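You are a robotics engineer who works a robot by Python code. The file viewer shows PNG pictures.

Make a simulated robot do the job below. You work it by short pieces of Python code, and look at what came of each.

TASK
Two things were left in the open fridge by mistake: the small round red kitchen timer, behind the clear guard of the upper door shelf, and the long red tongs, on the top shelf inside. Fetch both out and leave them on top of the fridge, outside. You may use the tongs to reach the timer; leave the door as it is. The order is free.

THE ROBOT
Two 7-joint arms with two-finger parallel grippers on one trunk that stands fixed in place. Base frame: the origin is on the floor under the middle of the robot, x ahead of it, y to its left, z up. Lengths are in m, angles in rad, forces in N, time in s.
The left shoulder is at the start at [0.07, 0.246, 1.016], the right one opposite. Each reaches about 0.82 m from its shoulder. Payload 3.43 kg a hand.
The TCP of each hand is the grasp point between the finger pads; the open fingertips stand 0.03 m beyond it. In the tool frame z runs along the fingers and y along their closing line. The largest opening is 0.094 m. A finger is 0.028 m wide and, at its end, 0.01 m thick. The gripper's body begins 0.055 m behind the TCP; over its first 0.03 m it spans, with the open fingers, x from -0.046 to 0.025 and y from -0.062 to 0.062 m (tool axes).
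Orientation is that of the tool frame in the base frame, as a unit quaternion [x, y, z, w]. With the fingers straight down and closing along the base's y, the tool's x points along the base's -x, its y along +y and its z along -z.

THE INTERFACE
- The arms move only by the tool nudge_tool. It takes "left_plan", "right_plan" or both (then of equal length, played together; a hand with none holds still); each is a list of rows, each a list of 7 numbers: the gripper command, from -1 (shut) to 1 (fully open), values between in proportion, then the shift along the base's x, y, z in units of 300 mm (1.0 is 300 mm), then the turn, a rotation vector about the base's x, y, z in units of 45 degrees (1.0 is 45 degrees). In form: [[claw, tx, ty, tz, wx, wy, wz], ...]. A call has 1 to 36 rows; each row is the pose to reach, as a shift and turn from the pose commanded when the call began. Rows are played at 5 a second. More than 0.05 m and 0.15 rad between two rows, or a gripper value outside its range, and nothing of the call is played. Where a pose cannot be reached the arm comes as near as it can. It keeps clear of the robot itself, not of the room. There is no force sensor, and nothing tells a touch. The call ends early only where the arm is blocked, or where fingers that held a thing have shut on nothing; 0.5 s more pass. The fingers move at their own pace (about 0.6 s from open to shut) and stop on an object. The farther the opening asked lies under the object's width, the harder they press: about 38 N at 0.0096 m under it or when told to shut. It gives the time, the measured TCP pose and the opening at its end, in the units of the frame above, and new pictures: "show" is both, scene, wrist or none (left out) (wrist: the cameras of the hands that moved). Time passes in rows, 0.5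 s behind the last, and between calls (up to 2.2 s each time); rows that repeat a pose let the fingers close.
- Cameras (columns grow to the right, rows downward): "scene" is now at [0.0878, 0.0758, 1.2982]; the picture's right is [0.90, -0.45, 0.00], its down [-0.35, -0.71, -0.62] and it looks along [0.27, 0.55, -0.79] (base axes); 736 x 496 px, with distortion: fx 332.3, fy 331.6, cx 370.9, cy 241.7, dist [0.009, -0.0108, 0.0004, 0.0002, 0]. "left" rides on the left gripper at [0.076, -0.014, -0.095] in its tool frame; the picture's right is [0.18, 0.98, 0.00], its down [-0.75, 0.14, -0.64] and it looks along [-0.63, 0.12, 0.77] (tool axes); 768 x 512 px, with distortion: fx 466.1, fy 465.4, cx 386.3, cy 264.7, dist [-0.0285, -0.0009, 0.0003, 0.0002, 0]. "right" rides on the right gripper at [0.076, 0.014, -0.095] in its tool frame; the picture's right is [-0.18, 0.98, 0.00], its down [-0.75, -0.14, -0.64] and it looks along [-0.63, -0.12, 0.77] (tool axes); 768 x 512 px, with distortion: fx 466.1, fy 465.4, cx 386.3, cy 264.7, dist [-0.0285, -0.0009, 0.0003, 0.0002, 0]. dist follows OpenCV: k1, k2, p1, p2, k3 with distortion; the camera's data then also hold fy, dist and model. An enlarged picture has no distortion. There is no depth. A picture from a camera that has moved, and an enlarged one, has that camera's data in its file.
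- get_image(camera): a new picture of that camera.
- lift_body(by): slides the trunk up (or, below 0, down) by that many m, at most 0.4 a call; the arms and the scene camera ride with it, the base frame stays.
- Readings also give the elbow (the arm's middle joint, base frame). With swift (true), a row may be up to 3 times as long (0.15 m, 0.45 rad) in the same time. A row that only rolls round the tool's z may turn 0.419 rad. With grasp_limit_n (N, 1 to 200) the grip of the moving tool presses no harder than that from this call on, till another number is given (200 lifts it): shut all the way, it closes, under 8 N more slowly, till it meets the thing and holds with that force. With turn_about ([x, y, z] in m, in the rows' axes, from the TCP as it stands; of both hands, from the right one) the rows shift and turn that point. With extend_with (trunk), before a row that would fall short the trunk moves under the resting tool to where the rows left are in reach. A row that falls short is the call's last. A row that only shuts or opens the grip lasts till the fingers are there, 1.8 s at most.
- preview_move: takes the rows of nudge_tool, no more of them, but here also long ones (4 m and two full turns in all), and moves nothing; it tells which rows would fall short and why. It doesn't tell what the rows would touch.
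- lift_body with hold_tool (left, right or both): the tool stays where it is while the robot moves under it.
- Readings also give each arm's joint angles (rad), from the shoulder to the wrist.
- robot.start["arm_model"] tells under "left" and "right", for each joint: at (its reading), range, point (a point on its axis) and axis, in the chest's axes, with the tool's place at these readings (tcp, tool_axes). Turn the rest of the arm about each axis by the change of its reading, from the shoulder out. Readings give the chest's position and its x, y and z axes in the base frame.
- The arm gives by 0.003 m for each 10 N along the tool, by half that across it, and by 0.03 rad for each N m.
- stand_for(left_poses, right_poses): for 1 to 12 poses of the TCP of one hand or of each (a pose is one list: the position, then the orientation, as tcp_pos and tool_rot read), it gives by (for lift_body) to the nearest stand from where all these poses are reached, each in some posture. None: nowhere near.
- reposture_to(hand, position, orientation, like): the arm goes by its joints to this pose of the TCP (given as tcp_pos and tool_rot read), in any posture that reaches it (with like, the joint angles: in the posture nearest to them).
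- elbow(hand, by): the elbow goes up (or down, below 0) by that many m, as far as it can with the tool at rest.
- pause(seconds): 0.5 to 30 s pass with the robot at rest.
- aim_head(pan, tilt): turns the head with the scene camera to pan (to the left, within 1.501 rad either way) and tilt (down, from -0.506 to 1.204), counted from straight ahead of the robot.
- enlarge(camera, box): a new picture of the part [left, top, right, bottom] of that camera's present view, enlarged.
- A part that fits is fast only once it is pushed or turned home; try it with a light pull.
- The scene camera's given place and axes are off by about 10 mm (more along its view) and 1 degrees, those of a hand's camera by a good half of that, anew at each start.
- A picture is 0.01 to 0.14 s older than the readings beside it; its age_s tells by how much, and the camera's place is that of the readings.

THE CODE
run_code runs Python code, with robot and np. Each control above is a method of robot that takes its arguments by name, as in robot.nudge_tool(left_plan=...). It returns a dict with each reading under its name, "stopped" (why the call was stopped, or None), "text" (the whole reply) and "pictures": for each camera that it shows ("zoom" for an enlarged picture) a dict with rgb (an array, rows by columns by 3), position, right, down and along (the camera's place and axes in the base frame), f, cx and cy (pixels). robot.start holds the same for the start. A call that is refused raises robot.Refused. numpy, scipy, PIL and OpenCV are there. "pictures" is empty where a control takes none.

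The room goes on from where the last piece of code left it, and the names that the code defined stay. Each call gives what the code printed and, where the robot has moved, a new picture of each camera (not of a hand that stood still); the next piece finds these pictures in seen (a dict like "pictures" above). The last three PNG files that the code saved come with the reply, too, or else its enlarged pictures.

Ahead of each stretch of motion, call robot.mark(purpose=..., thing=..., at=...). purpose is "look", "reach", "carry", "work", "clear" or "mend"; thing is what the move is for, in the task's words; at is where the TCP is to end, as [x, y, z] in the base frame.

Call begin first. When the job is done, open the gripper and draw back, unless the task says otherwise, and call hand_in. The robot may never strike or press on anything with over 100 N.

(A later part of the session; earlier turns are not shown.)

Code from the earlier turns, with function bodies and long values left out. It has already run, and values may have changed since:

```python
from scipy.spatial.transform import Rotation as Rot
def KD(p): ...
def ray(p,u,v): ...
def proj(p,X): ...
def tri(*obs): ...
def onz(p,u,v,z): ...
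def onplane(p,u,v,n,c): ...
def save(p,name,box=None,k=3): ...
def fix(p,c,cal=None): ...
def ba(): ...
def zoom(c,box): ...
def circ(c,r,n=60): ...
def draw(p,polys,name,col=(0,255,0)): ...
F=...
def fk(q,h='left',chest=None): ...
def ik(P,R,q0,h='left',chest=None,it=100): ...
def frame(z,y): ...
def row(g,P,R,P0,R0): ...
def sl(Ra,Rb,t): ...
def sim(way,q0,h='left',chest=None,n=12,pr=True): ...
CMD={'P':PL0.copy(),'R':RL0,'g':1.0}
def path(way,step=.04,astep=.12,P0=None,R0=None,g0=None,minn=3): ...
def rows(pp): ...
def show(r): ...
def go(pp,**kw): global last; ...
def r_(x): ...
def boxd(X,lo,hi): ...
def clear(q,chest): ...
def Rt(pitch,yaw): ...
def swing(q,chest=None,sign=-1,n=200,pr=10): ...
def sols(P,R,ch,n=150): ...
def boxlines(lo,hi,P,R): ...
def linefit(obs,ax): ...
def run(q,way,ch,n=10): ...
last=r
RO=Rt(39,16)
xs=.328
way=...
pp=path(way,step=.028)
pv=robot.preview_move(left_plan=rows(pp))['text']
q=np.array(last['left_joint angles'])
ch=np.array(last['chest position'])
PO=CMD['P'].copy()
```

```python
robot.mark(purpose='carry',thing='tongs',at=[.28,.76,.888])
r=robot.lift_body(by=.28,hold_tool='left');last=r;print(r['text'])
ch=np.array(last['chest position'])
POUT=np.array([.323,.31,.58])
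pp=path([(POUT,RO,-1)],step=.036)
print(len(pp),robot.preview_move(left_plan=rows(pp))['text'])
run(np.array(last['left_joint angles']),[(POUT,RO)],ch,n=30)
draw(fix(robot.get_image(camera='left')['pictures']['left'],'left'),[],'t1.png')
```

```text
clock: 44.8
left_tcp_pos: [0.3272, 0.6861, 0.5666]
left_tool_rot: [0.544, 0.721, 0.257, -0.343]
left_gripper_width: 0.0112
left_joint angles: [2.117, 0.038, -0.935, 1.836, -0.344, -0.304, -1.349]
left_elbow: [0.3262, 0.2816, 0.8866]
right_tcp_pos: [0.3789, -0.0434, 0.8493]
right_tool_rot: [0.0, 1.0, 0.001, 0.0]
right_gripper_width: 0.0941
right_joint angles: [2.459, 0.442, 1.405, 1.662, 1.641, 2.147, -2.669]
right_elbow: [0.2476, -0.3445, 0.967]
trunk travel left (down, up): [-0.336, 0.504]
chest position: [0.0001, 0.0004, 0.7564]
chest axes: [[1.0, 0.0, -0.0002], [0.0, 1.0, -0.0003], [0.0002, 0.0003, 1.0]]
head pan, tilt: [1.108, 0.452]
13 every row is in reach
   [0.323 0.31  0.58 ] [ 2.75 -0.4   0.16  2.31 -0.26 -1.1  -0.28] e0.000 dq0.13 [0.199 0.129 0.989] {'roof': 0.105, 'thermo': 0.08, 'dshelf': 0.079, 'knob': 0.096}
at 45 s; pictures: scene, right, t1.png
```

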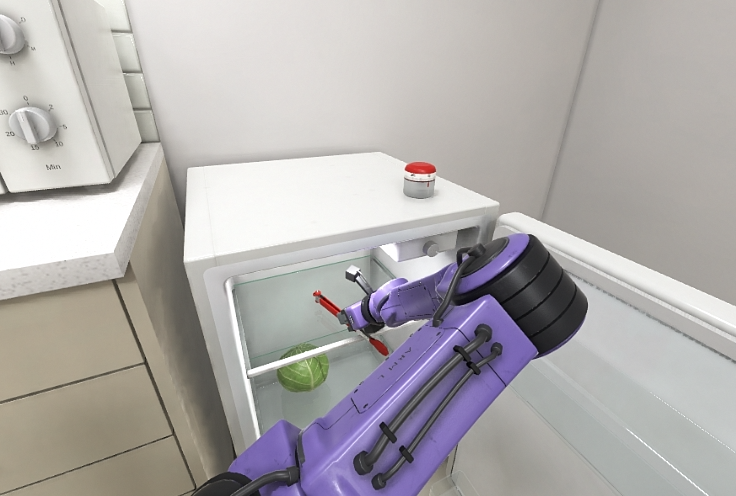

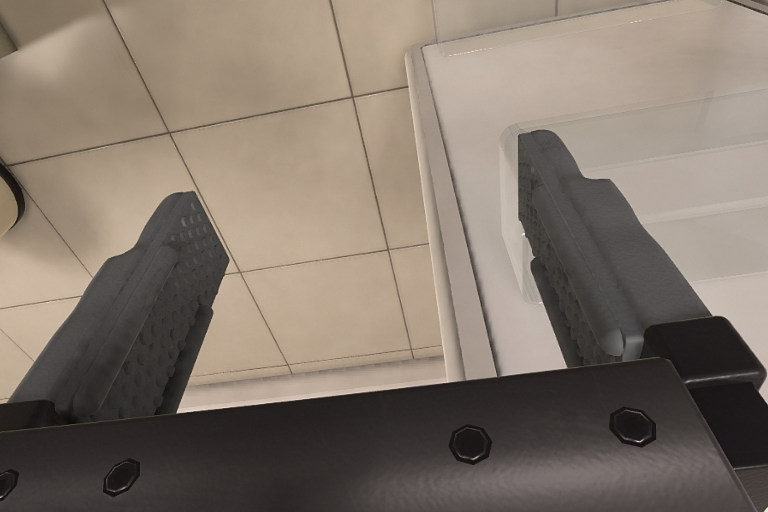

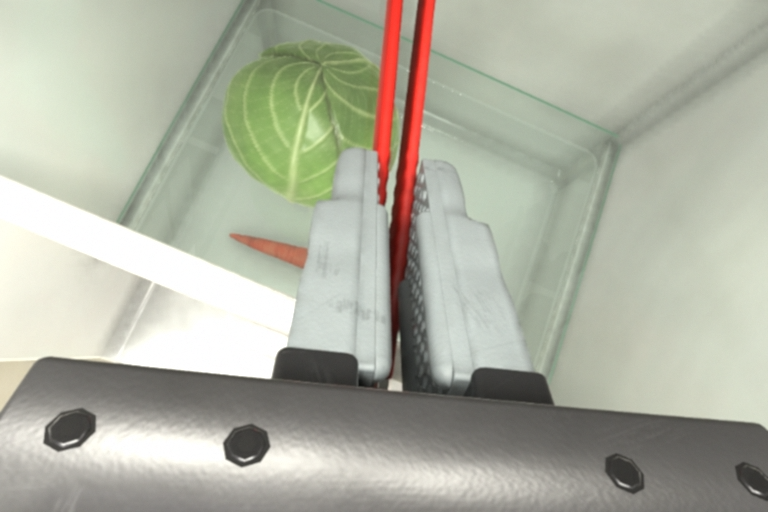

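```python
S10=fix(seen['scene'],'scene')
Z4=zoom('scene',[285,270,415,365]);draw(Z4,[],'t1.png')
Pn=np.array(last['left_tcp_pos']);Rn=Rot.from_quat(last['left_tool_rot']);ya=Rn.apply([0,1,0])
im=Z4['rgb'].astype(int);m=(im[...,0]>130)&(im[...,0]>2*im[...,1])&(im[...,0]>2*im[...,2])
vv,uu=np.nonzero(m);k=uu+vv
for i in(k.argmin(),k.argmax()): print((uu[i],vv[i]),onplane(Z4,uu[i],vv[i],ya,ya@Pn)-Pn,onz(Z4,uu[i],vv[i],Pn[2]-.025)-Pn)
Z5=zoom('scene',[360,140,483,223]);draw(Z5,[],'t2.png')
```

```text
(np.int64(178), np.int64(119)) [-0.0425  0.1482 -0.0172] [-0.0398  0.159  -0.025 ]
(np.int64(567), np.int64(441)) [ 0.0352 -0.1231 -0.0208] [ 0.0373 -0.1194 -0.025 ]
at 45 s; pictures: t1.png, t2.png
```

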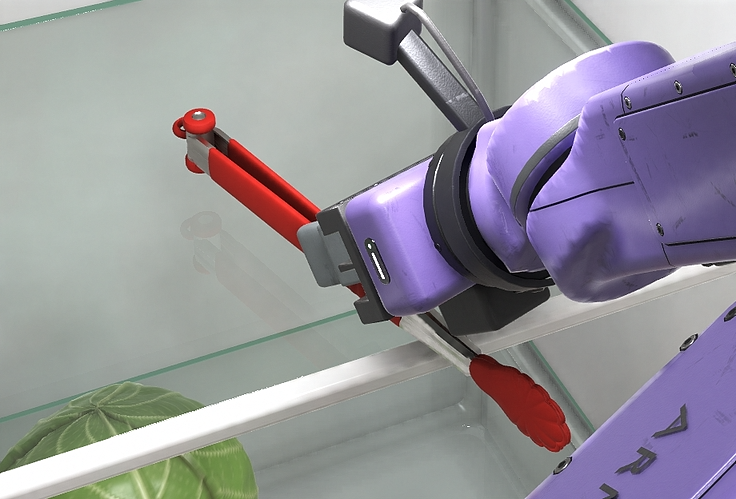

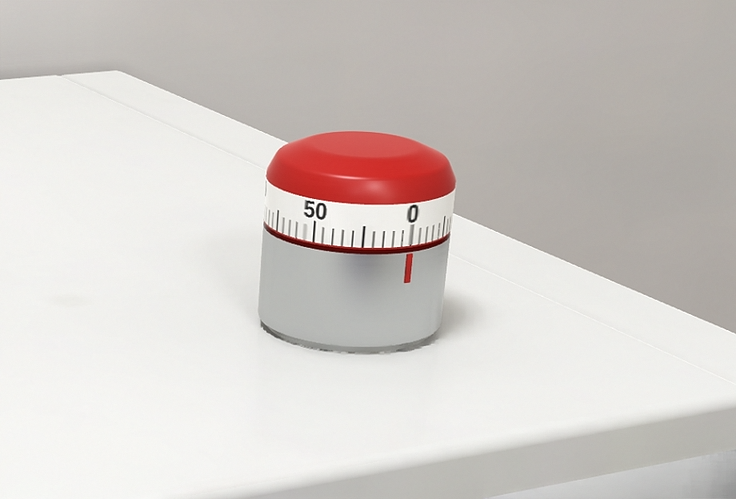

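```python
POUT=np.array([.323,.345,.58])
pp=path([(POUT,RO,-1)],step=.034)
pv=robot.preview_move(left_plan=rows(pp))['text'];print(len(pp),pv)
if pv.startswith('every'):
    robot.mark(purpose='carry',thing='tongs',at=[.28,.76,.888])
    r=go(pp)
    if r['stopped'] is None and np.linalg.norm(np.array(r['left_tcp_pos'])-POUT)<.008 and .009<r['left_gripper_width']<.014:
        r=robot.lift_body(by=.36);last=r;print(r['text']);CMD['P']=CMD['P']+[0,0,.36]
```

```text
13 every row is in reach
clock: 48.5
left_tcp_pos: [0.3233, 0.3464, 0.5797]
left_tool_rot: [0.544, 0.721, 0.257, -0.343]
left_gripper_width: 0.0112
left_joint angles: [2.705, -0.168, 0.099, 2.339, -0.532, -1.159, -0.12]
left_elbow: [0.2173, 0.1948, 0.9994]
right_tcp_pos: [0.3787, -0.0437, 0.8497]
right_tool_rot: [0.0, 1.0, 0.001, 0.0]
right_gripper_width: 0.0941
right_joint angles: [2.459, 0.442, 1.405, 1.662, 1.641, 2.149, -2.669]
right_elbow: [0.2476, -0.3445, 0.967]
left joints allow a turn about the tool's z of: [4.189, -0.349]
trunk travel left (down, up): [-0.336, 0.504]
chest position: [0.0001, 0.0002, 0.7566]
chest axes: [[1.0, 0.0, -0.0002], [0.0, 1.0, -0.0002], [0.0002, 0.0002, 1.0]]
head pan, tilt: [1.108, 0.452]
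err [ 0.0003  0.0014 -0.0003] [-0.0045  0.0014  0.    ]
clock: 53.5
left_tcp_pos: [0.3227, 0.3457, 0.938]
left_tool_rot: [0.544, 0.721, 0.257, -0.343]
left_gripper_width: 0.0112
left_joint angles: [2.704, -0.168, 0.101, 2.337, -0.531, -1.162, -0.119]
left_elbow: [0.2179, 0.1933, 1.3598]
right_tcp_pos: [0.3788, -0.0434, 1.2114]
right_tool_rot: [0.0, 1.0, 0.001, 0.0]
right_gripper_width: 0.0941
right_joint angles: [2.457, 0.443, 1.407, 1.663, 1.641, 2.145, -2.665]
right_elbow: [0.2456, -0.3434, 1.3288]
trunk travel left (down, up): [-0.696, 0.144]
chest position: [-0.0002, 0.0001, 1.1165]
chest axes: [[1.0, 0.0, -0.0002], [0.0, 1.0, -0.0002], [0.0002, 0.0002, 1.0]]
head pan, tilt: [1.108, 0.452]
at 54 s; pictures: scene, right, left
```

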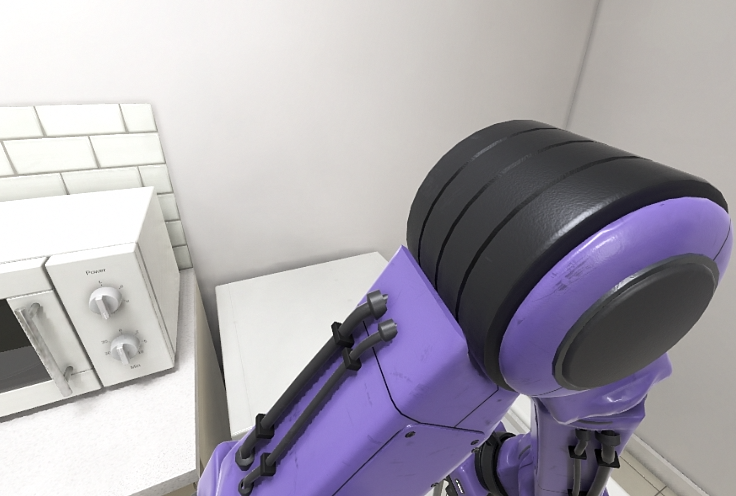

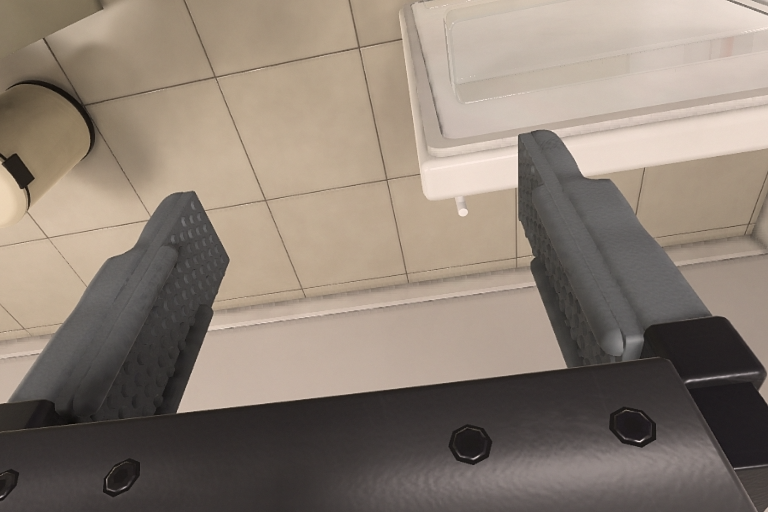

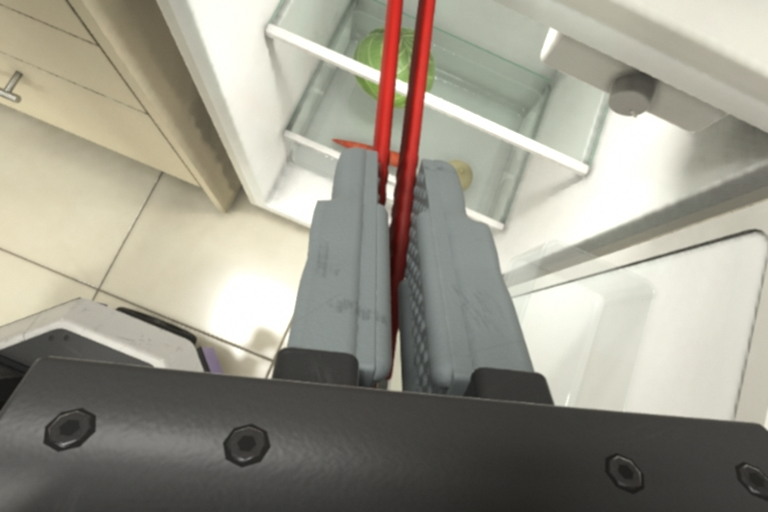

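```python
ch=np.array(last['chest position'])
PD=np.array([.275,.775,.8865])
pp=path([(np.array([.295,.62,.94]),RO,-1),(PD+[0,0,.025],RO,-1)],step=.038)+[(PD+[0,0,h],RO,-1) for h in(.015,.007,.002,0)]
run(np.array(last['left_joint angles']),[(np.array([.295,.62,.94]),RO),(PD,RO)],ch)
pv=robot.preview_move(left_plan=rows(pp))['text'];print(len(pp),pv)
if pv.startswith('every'):
    robot.mark(purpose='carry',thing='tongs',at=PD.tolist())
    go(pp)
    draw(zoom('scene',[220,250,460,430]),[],'t1.png')
```

```text
[0.295 0.62  0.94 ] [ 2.61  0.24 -0.67  2.13 -1.31 -0.76 -0.41] e0.000 dq0.09 [0.23  0.334 1.344] {'roof': 0.089}
   [0.275  0.775  0.8865] [ 2.43  0.66 -0.79  1.63 -1.46 -0.62 -0.61] e0.000 dq0.06 [0.228 0.44  1.266] {'roof': 0.035}
19 every row is in reach
clock: 57.7
left_tcp_pos: [0.2745, 0.7763, 0.8866]
left_tool_rot: [0.544, 0.722, 0.257, -0.342]
left_gripper_width: 0.0112
left_joint angles: [2.45, 0.674, -0.785, 1.632, -1.461, -0.632, -0.625]
left_elbow: [0.2186, 0.444, 1.268]
right_tcp_pos: [0.3787, -0.042, 1.2098]
right_tool_rot: [0.0, 1.0, 0.001, 0.001]
right_gripper_width: 0.0941
right_joint angles: [2.459, 0.442, 1.407, 1.66, 1.641, 2.149, -2.669]
right_elbow: [0.2456, -0.3434, 1.3288]
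left joints allow a turn about the tool's z of: [2.269, -5.76]
trunk travel left (down, up): [-0.696, 0.144]
chest position: [-0.0005, -0.0002, 1.1162]
chest axes: [[1.0, 0.0, 0.0], [0.0, 1.0, 0.0001], [0.0, -0.0001, 1.0]]
head pan, tilt: [1.108, 0.452]
err [-0.0005  0.0013  0.0001] [-0.0061 -0.0007  0.0006]
at 58 s; pictures: scene, left, t1.png
```

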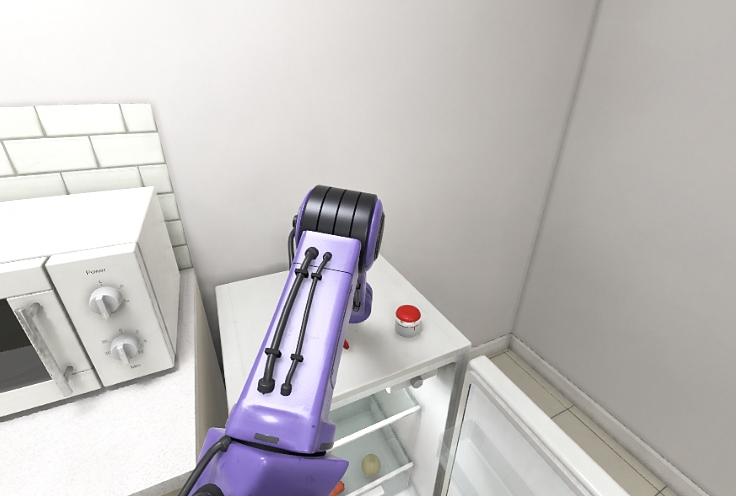

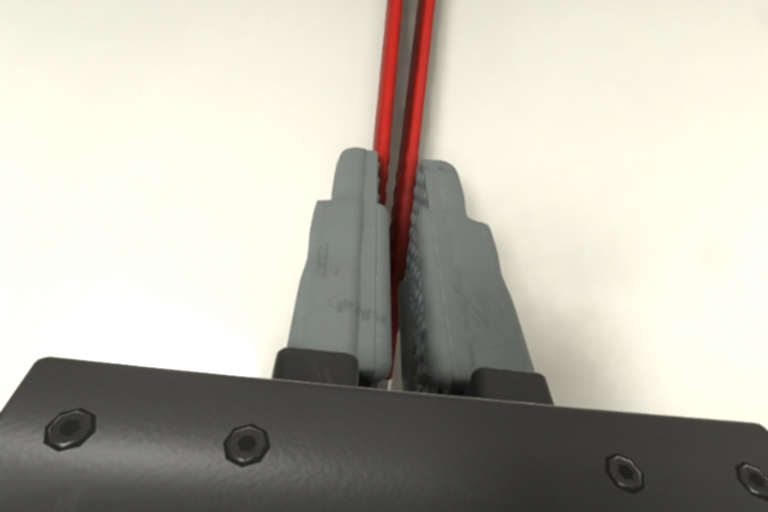

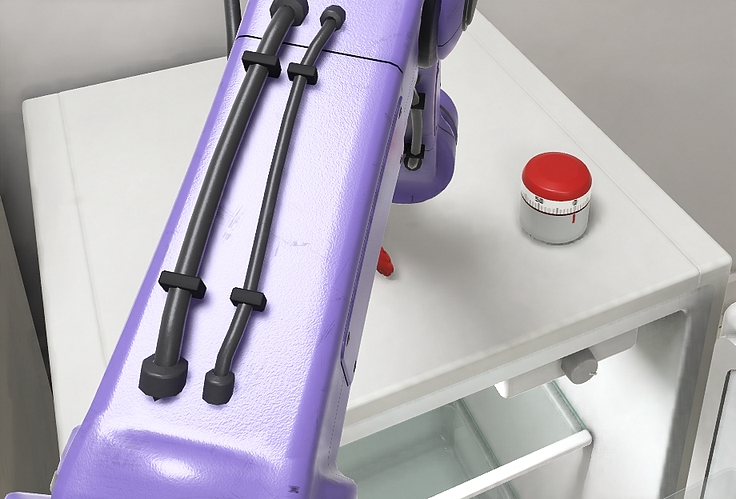

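```python
PF=np.array([.305,.665,1.08])
pp=[(PD,RO,-.3),(PD,RO,.6)]+path([(PD+[.003,-.01,.05],RO,.75),(PF,RO,1)],step=.036,g0=.6)
pv=robot.preview_move(left_plan=rows(pp))['text'];print(len(pp),pv)
if pv.startswith('every'):
    robot.mark(purpose='clear',thing='tongs',at=PF.tolist())
    go(pp)
```

```text
11 every row is in reach
clock: 60.9
left_tcp_pos: [0.3041, 0.6658, 1.0803]
left_tool_rot: [0.543, 0.721, 0.259, -0.344]
left_gripper_width: 0.094
left_joint angles: [2.766, 0.047, -0.873, 1.955, -0.744, -0.735, -1.183]
left_elbow: [0.1913, 0.2838, 1.3756]
right_tcp_pos: [0.3786, -0.0419, 1.2097]
right_tool_rot: [0.0, 1.0, 0.001, 0.0]
right_gripper_width: 0.0941
right_joint angles: [2.459, 0.442, 1.407, 1.66, 1.641, 2.149, -2.669]
right_elbow: [0.2493, -0.3436, 1.3246]
left joints allow a turn about the tool's z of: [1.92, -5.585]
trunk travel left (down, up): [-0.696, 0.144]
chest position: [-0.0005, 0.0, 1.116]
chest axes: [[1.0, 0.0, 0.0], [0.0, 1.0, -0.0001], [0.0, 0.0001, 1.0]]
head pan, tilt: [1.108, 0.452]
err [-0.0009  0.0008  0.0003] [0.0001 0.0001 0.0006]
at 61 s; pictures: scene, left
```

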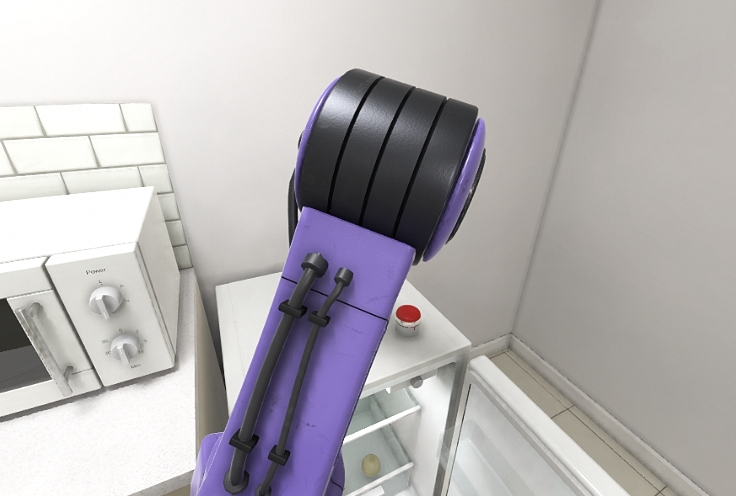

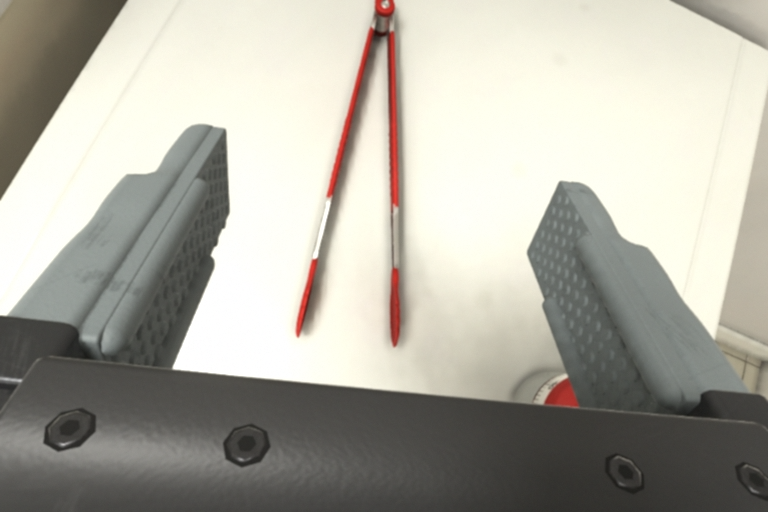

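```python
LF=fix(robot.get_image(camera='left')['pictures']['left'],'left');SF=fix(seen['scene'],'scene')
print('tongs',[onz(LF,u,v,.865) for u,v in((385,10),(298,335),(395,345))],'timer',onz(SF,408,313,.908))
RF=fix(robot.get_image(camera='right')['pictures']['right'],'right')
draw(RF,[np.linspace(F['gasket free'],F['gasket hinge'],20),np.linspace(F['shelf tb free'],F['shelf tb hinge'],20)],'t1.png')
draw(zoom('scene',[330,290,560,496]),[],'t2.png');draw(LF,[],'t3.png')
```

```text
tongs [array([0.2389, 0.9081, 0.865 ]), array([0.2811, 0.6442, 0.865 ]), array([0.3456, 0.6632, 0.865 ])] timer [0.4692 0.6583 0.908 ]
at 61 s; pictures: t1.png, t2.png, t3.png
```

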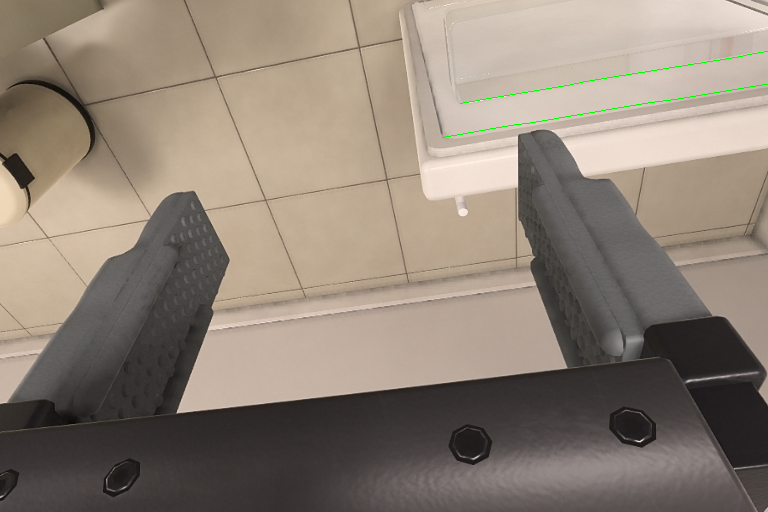

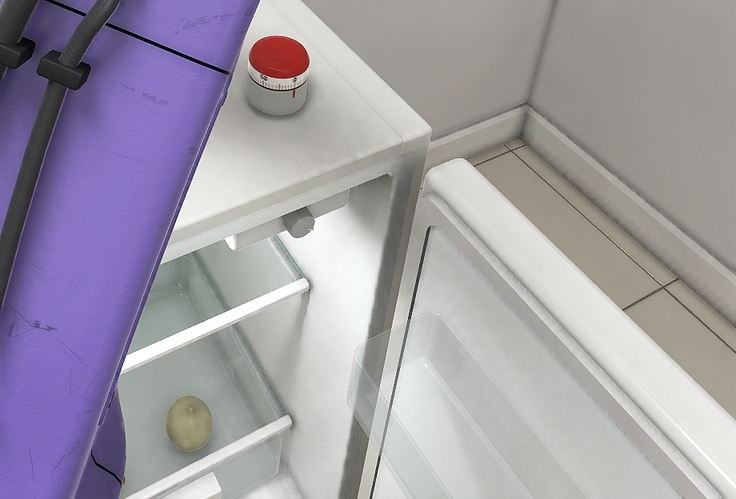

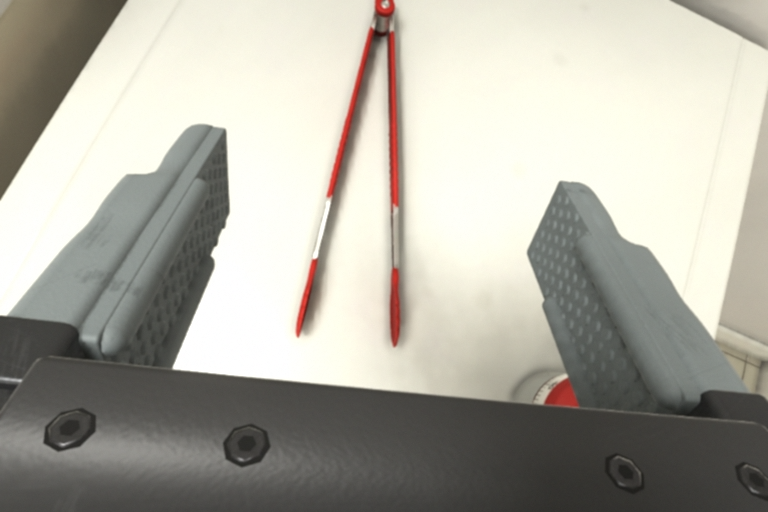

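Request:
hand_in()

```text
Handed in.
```

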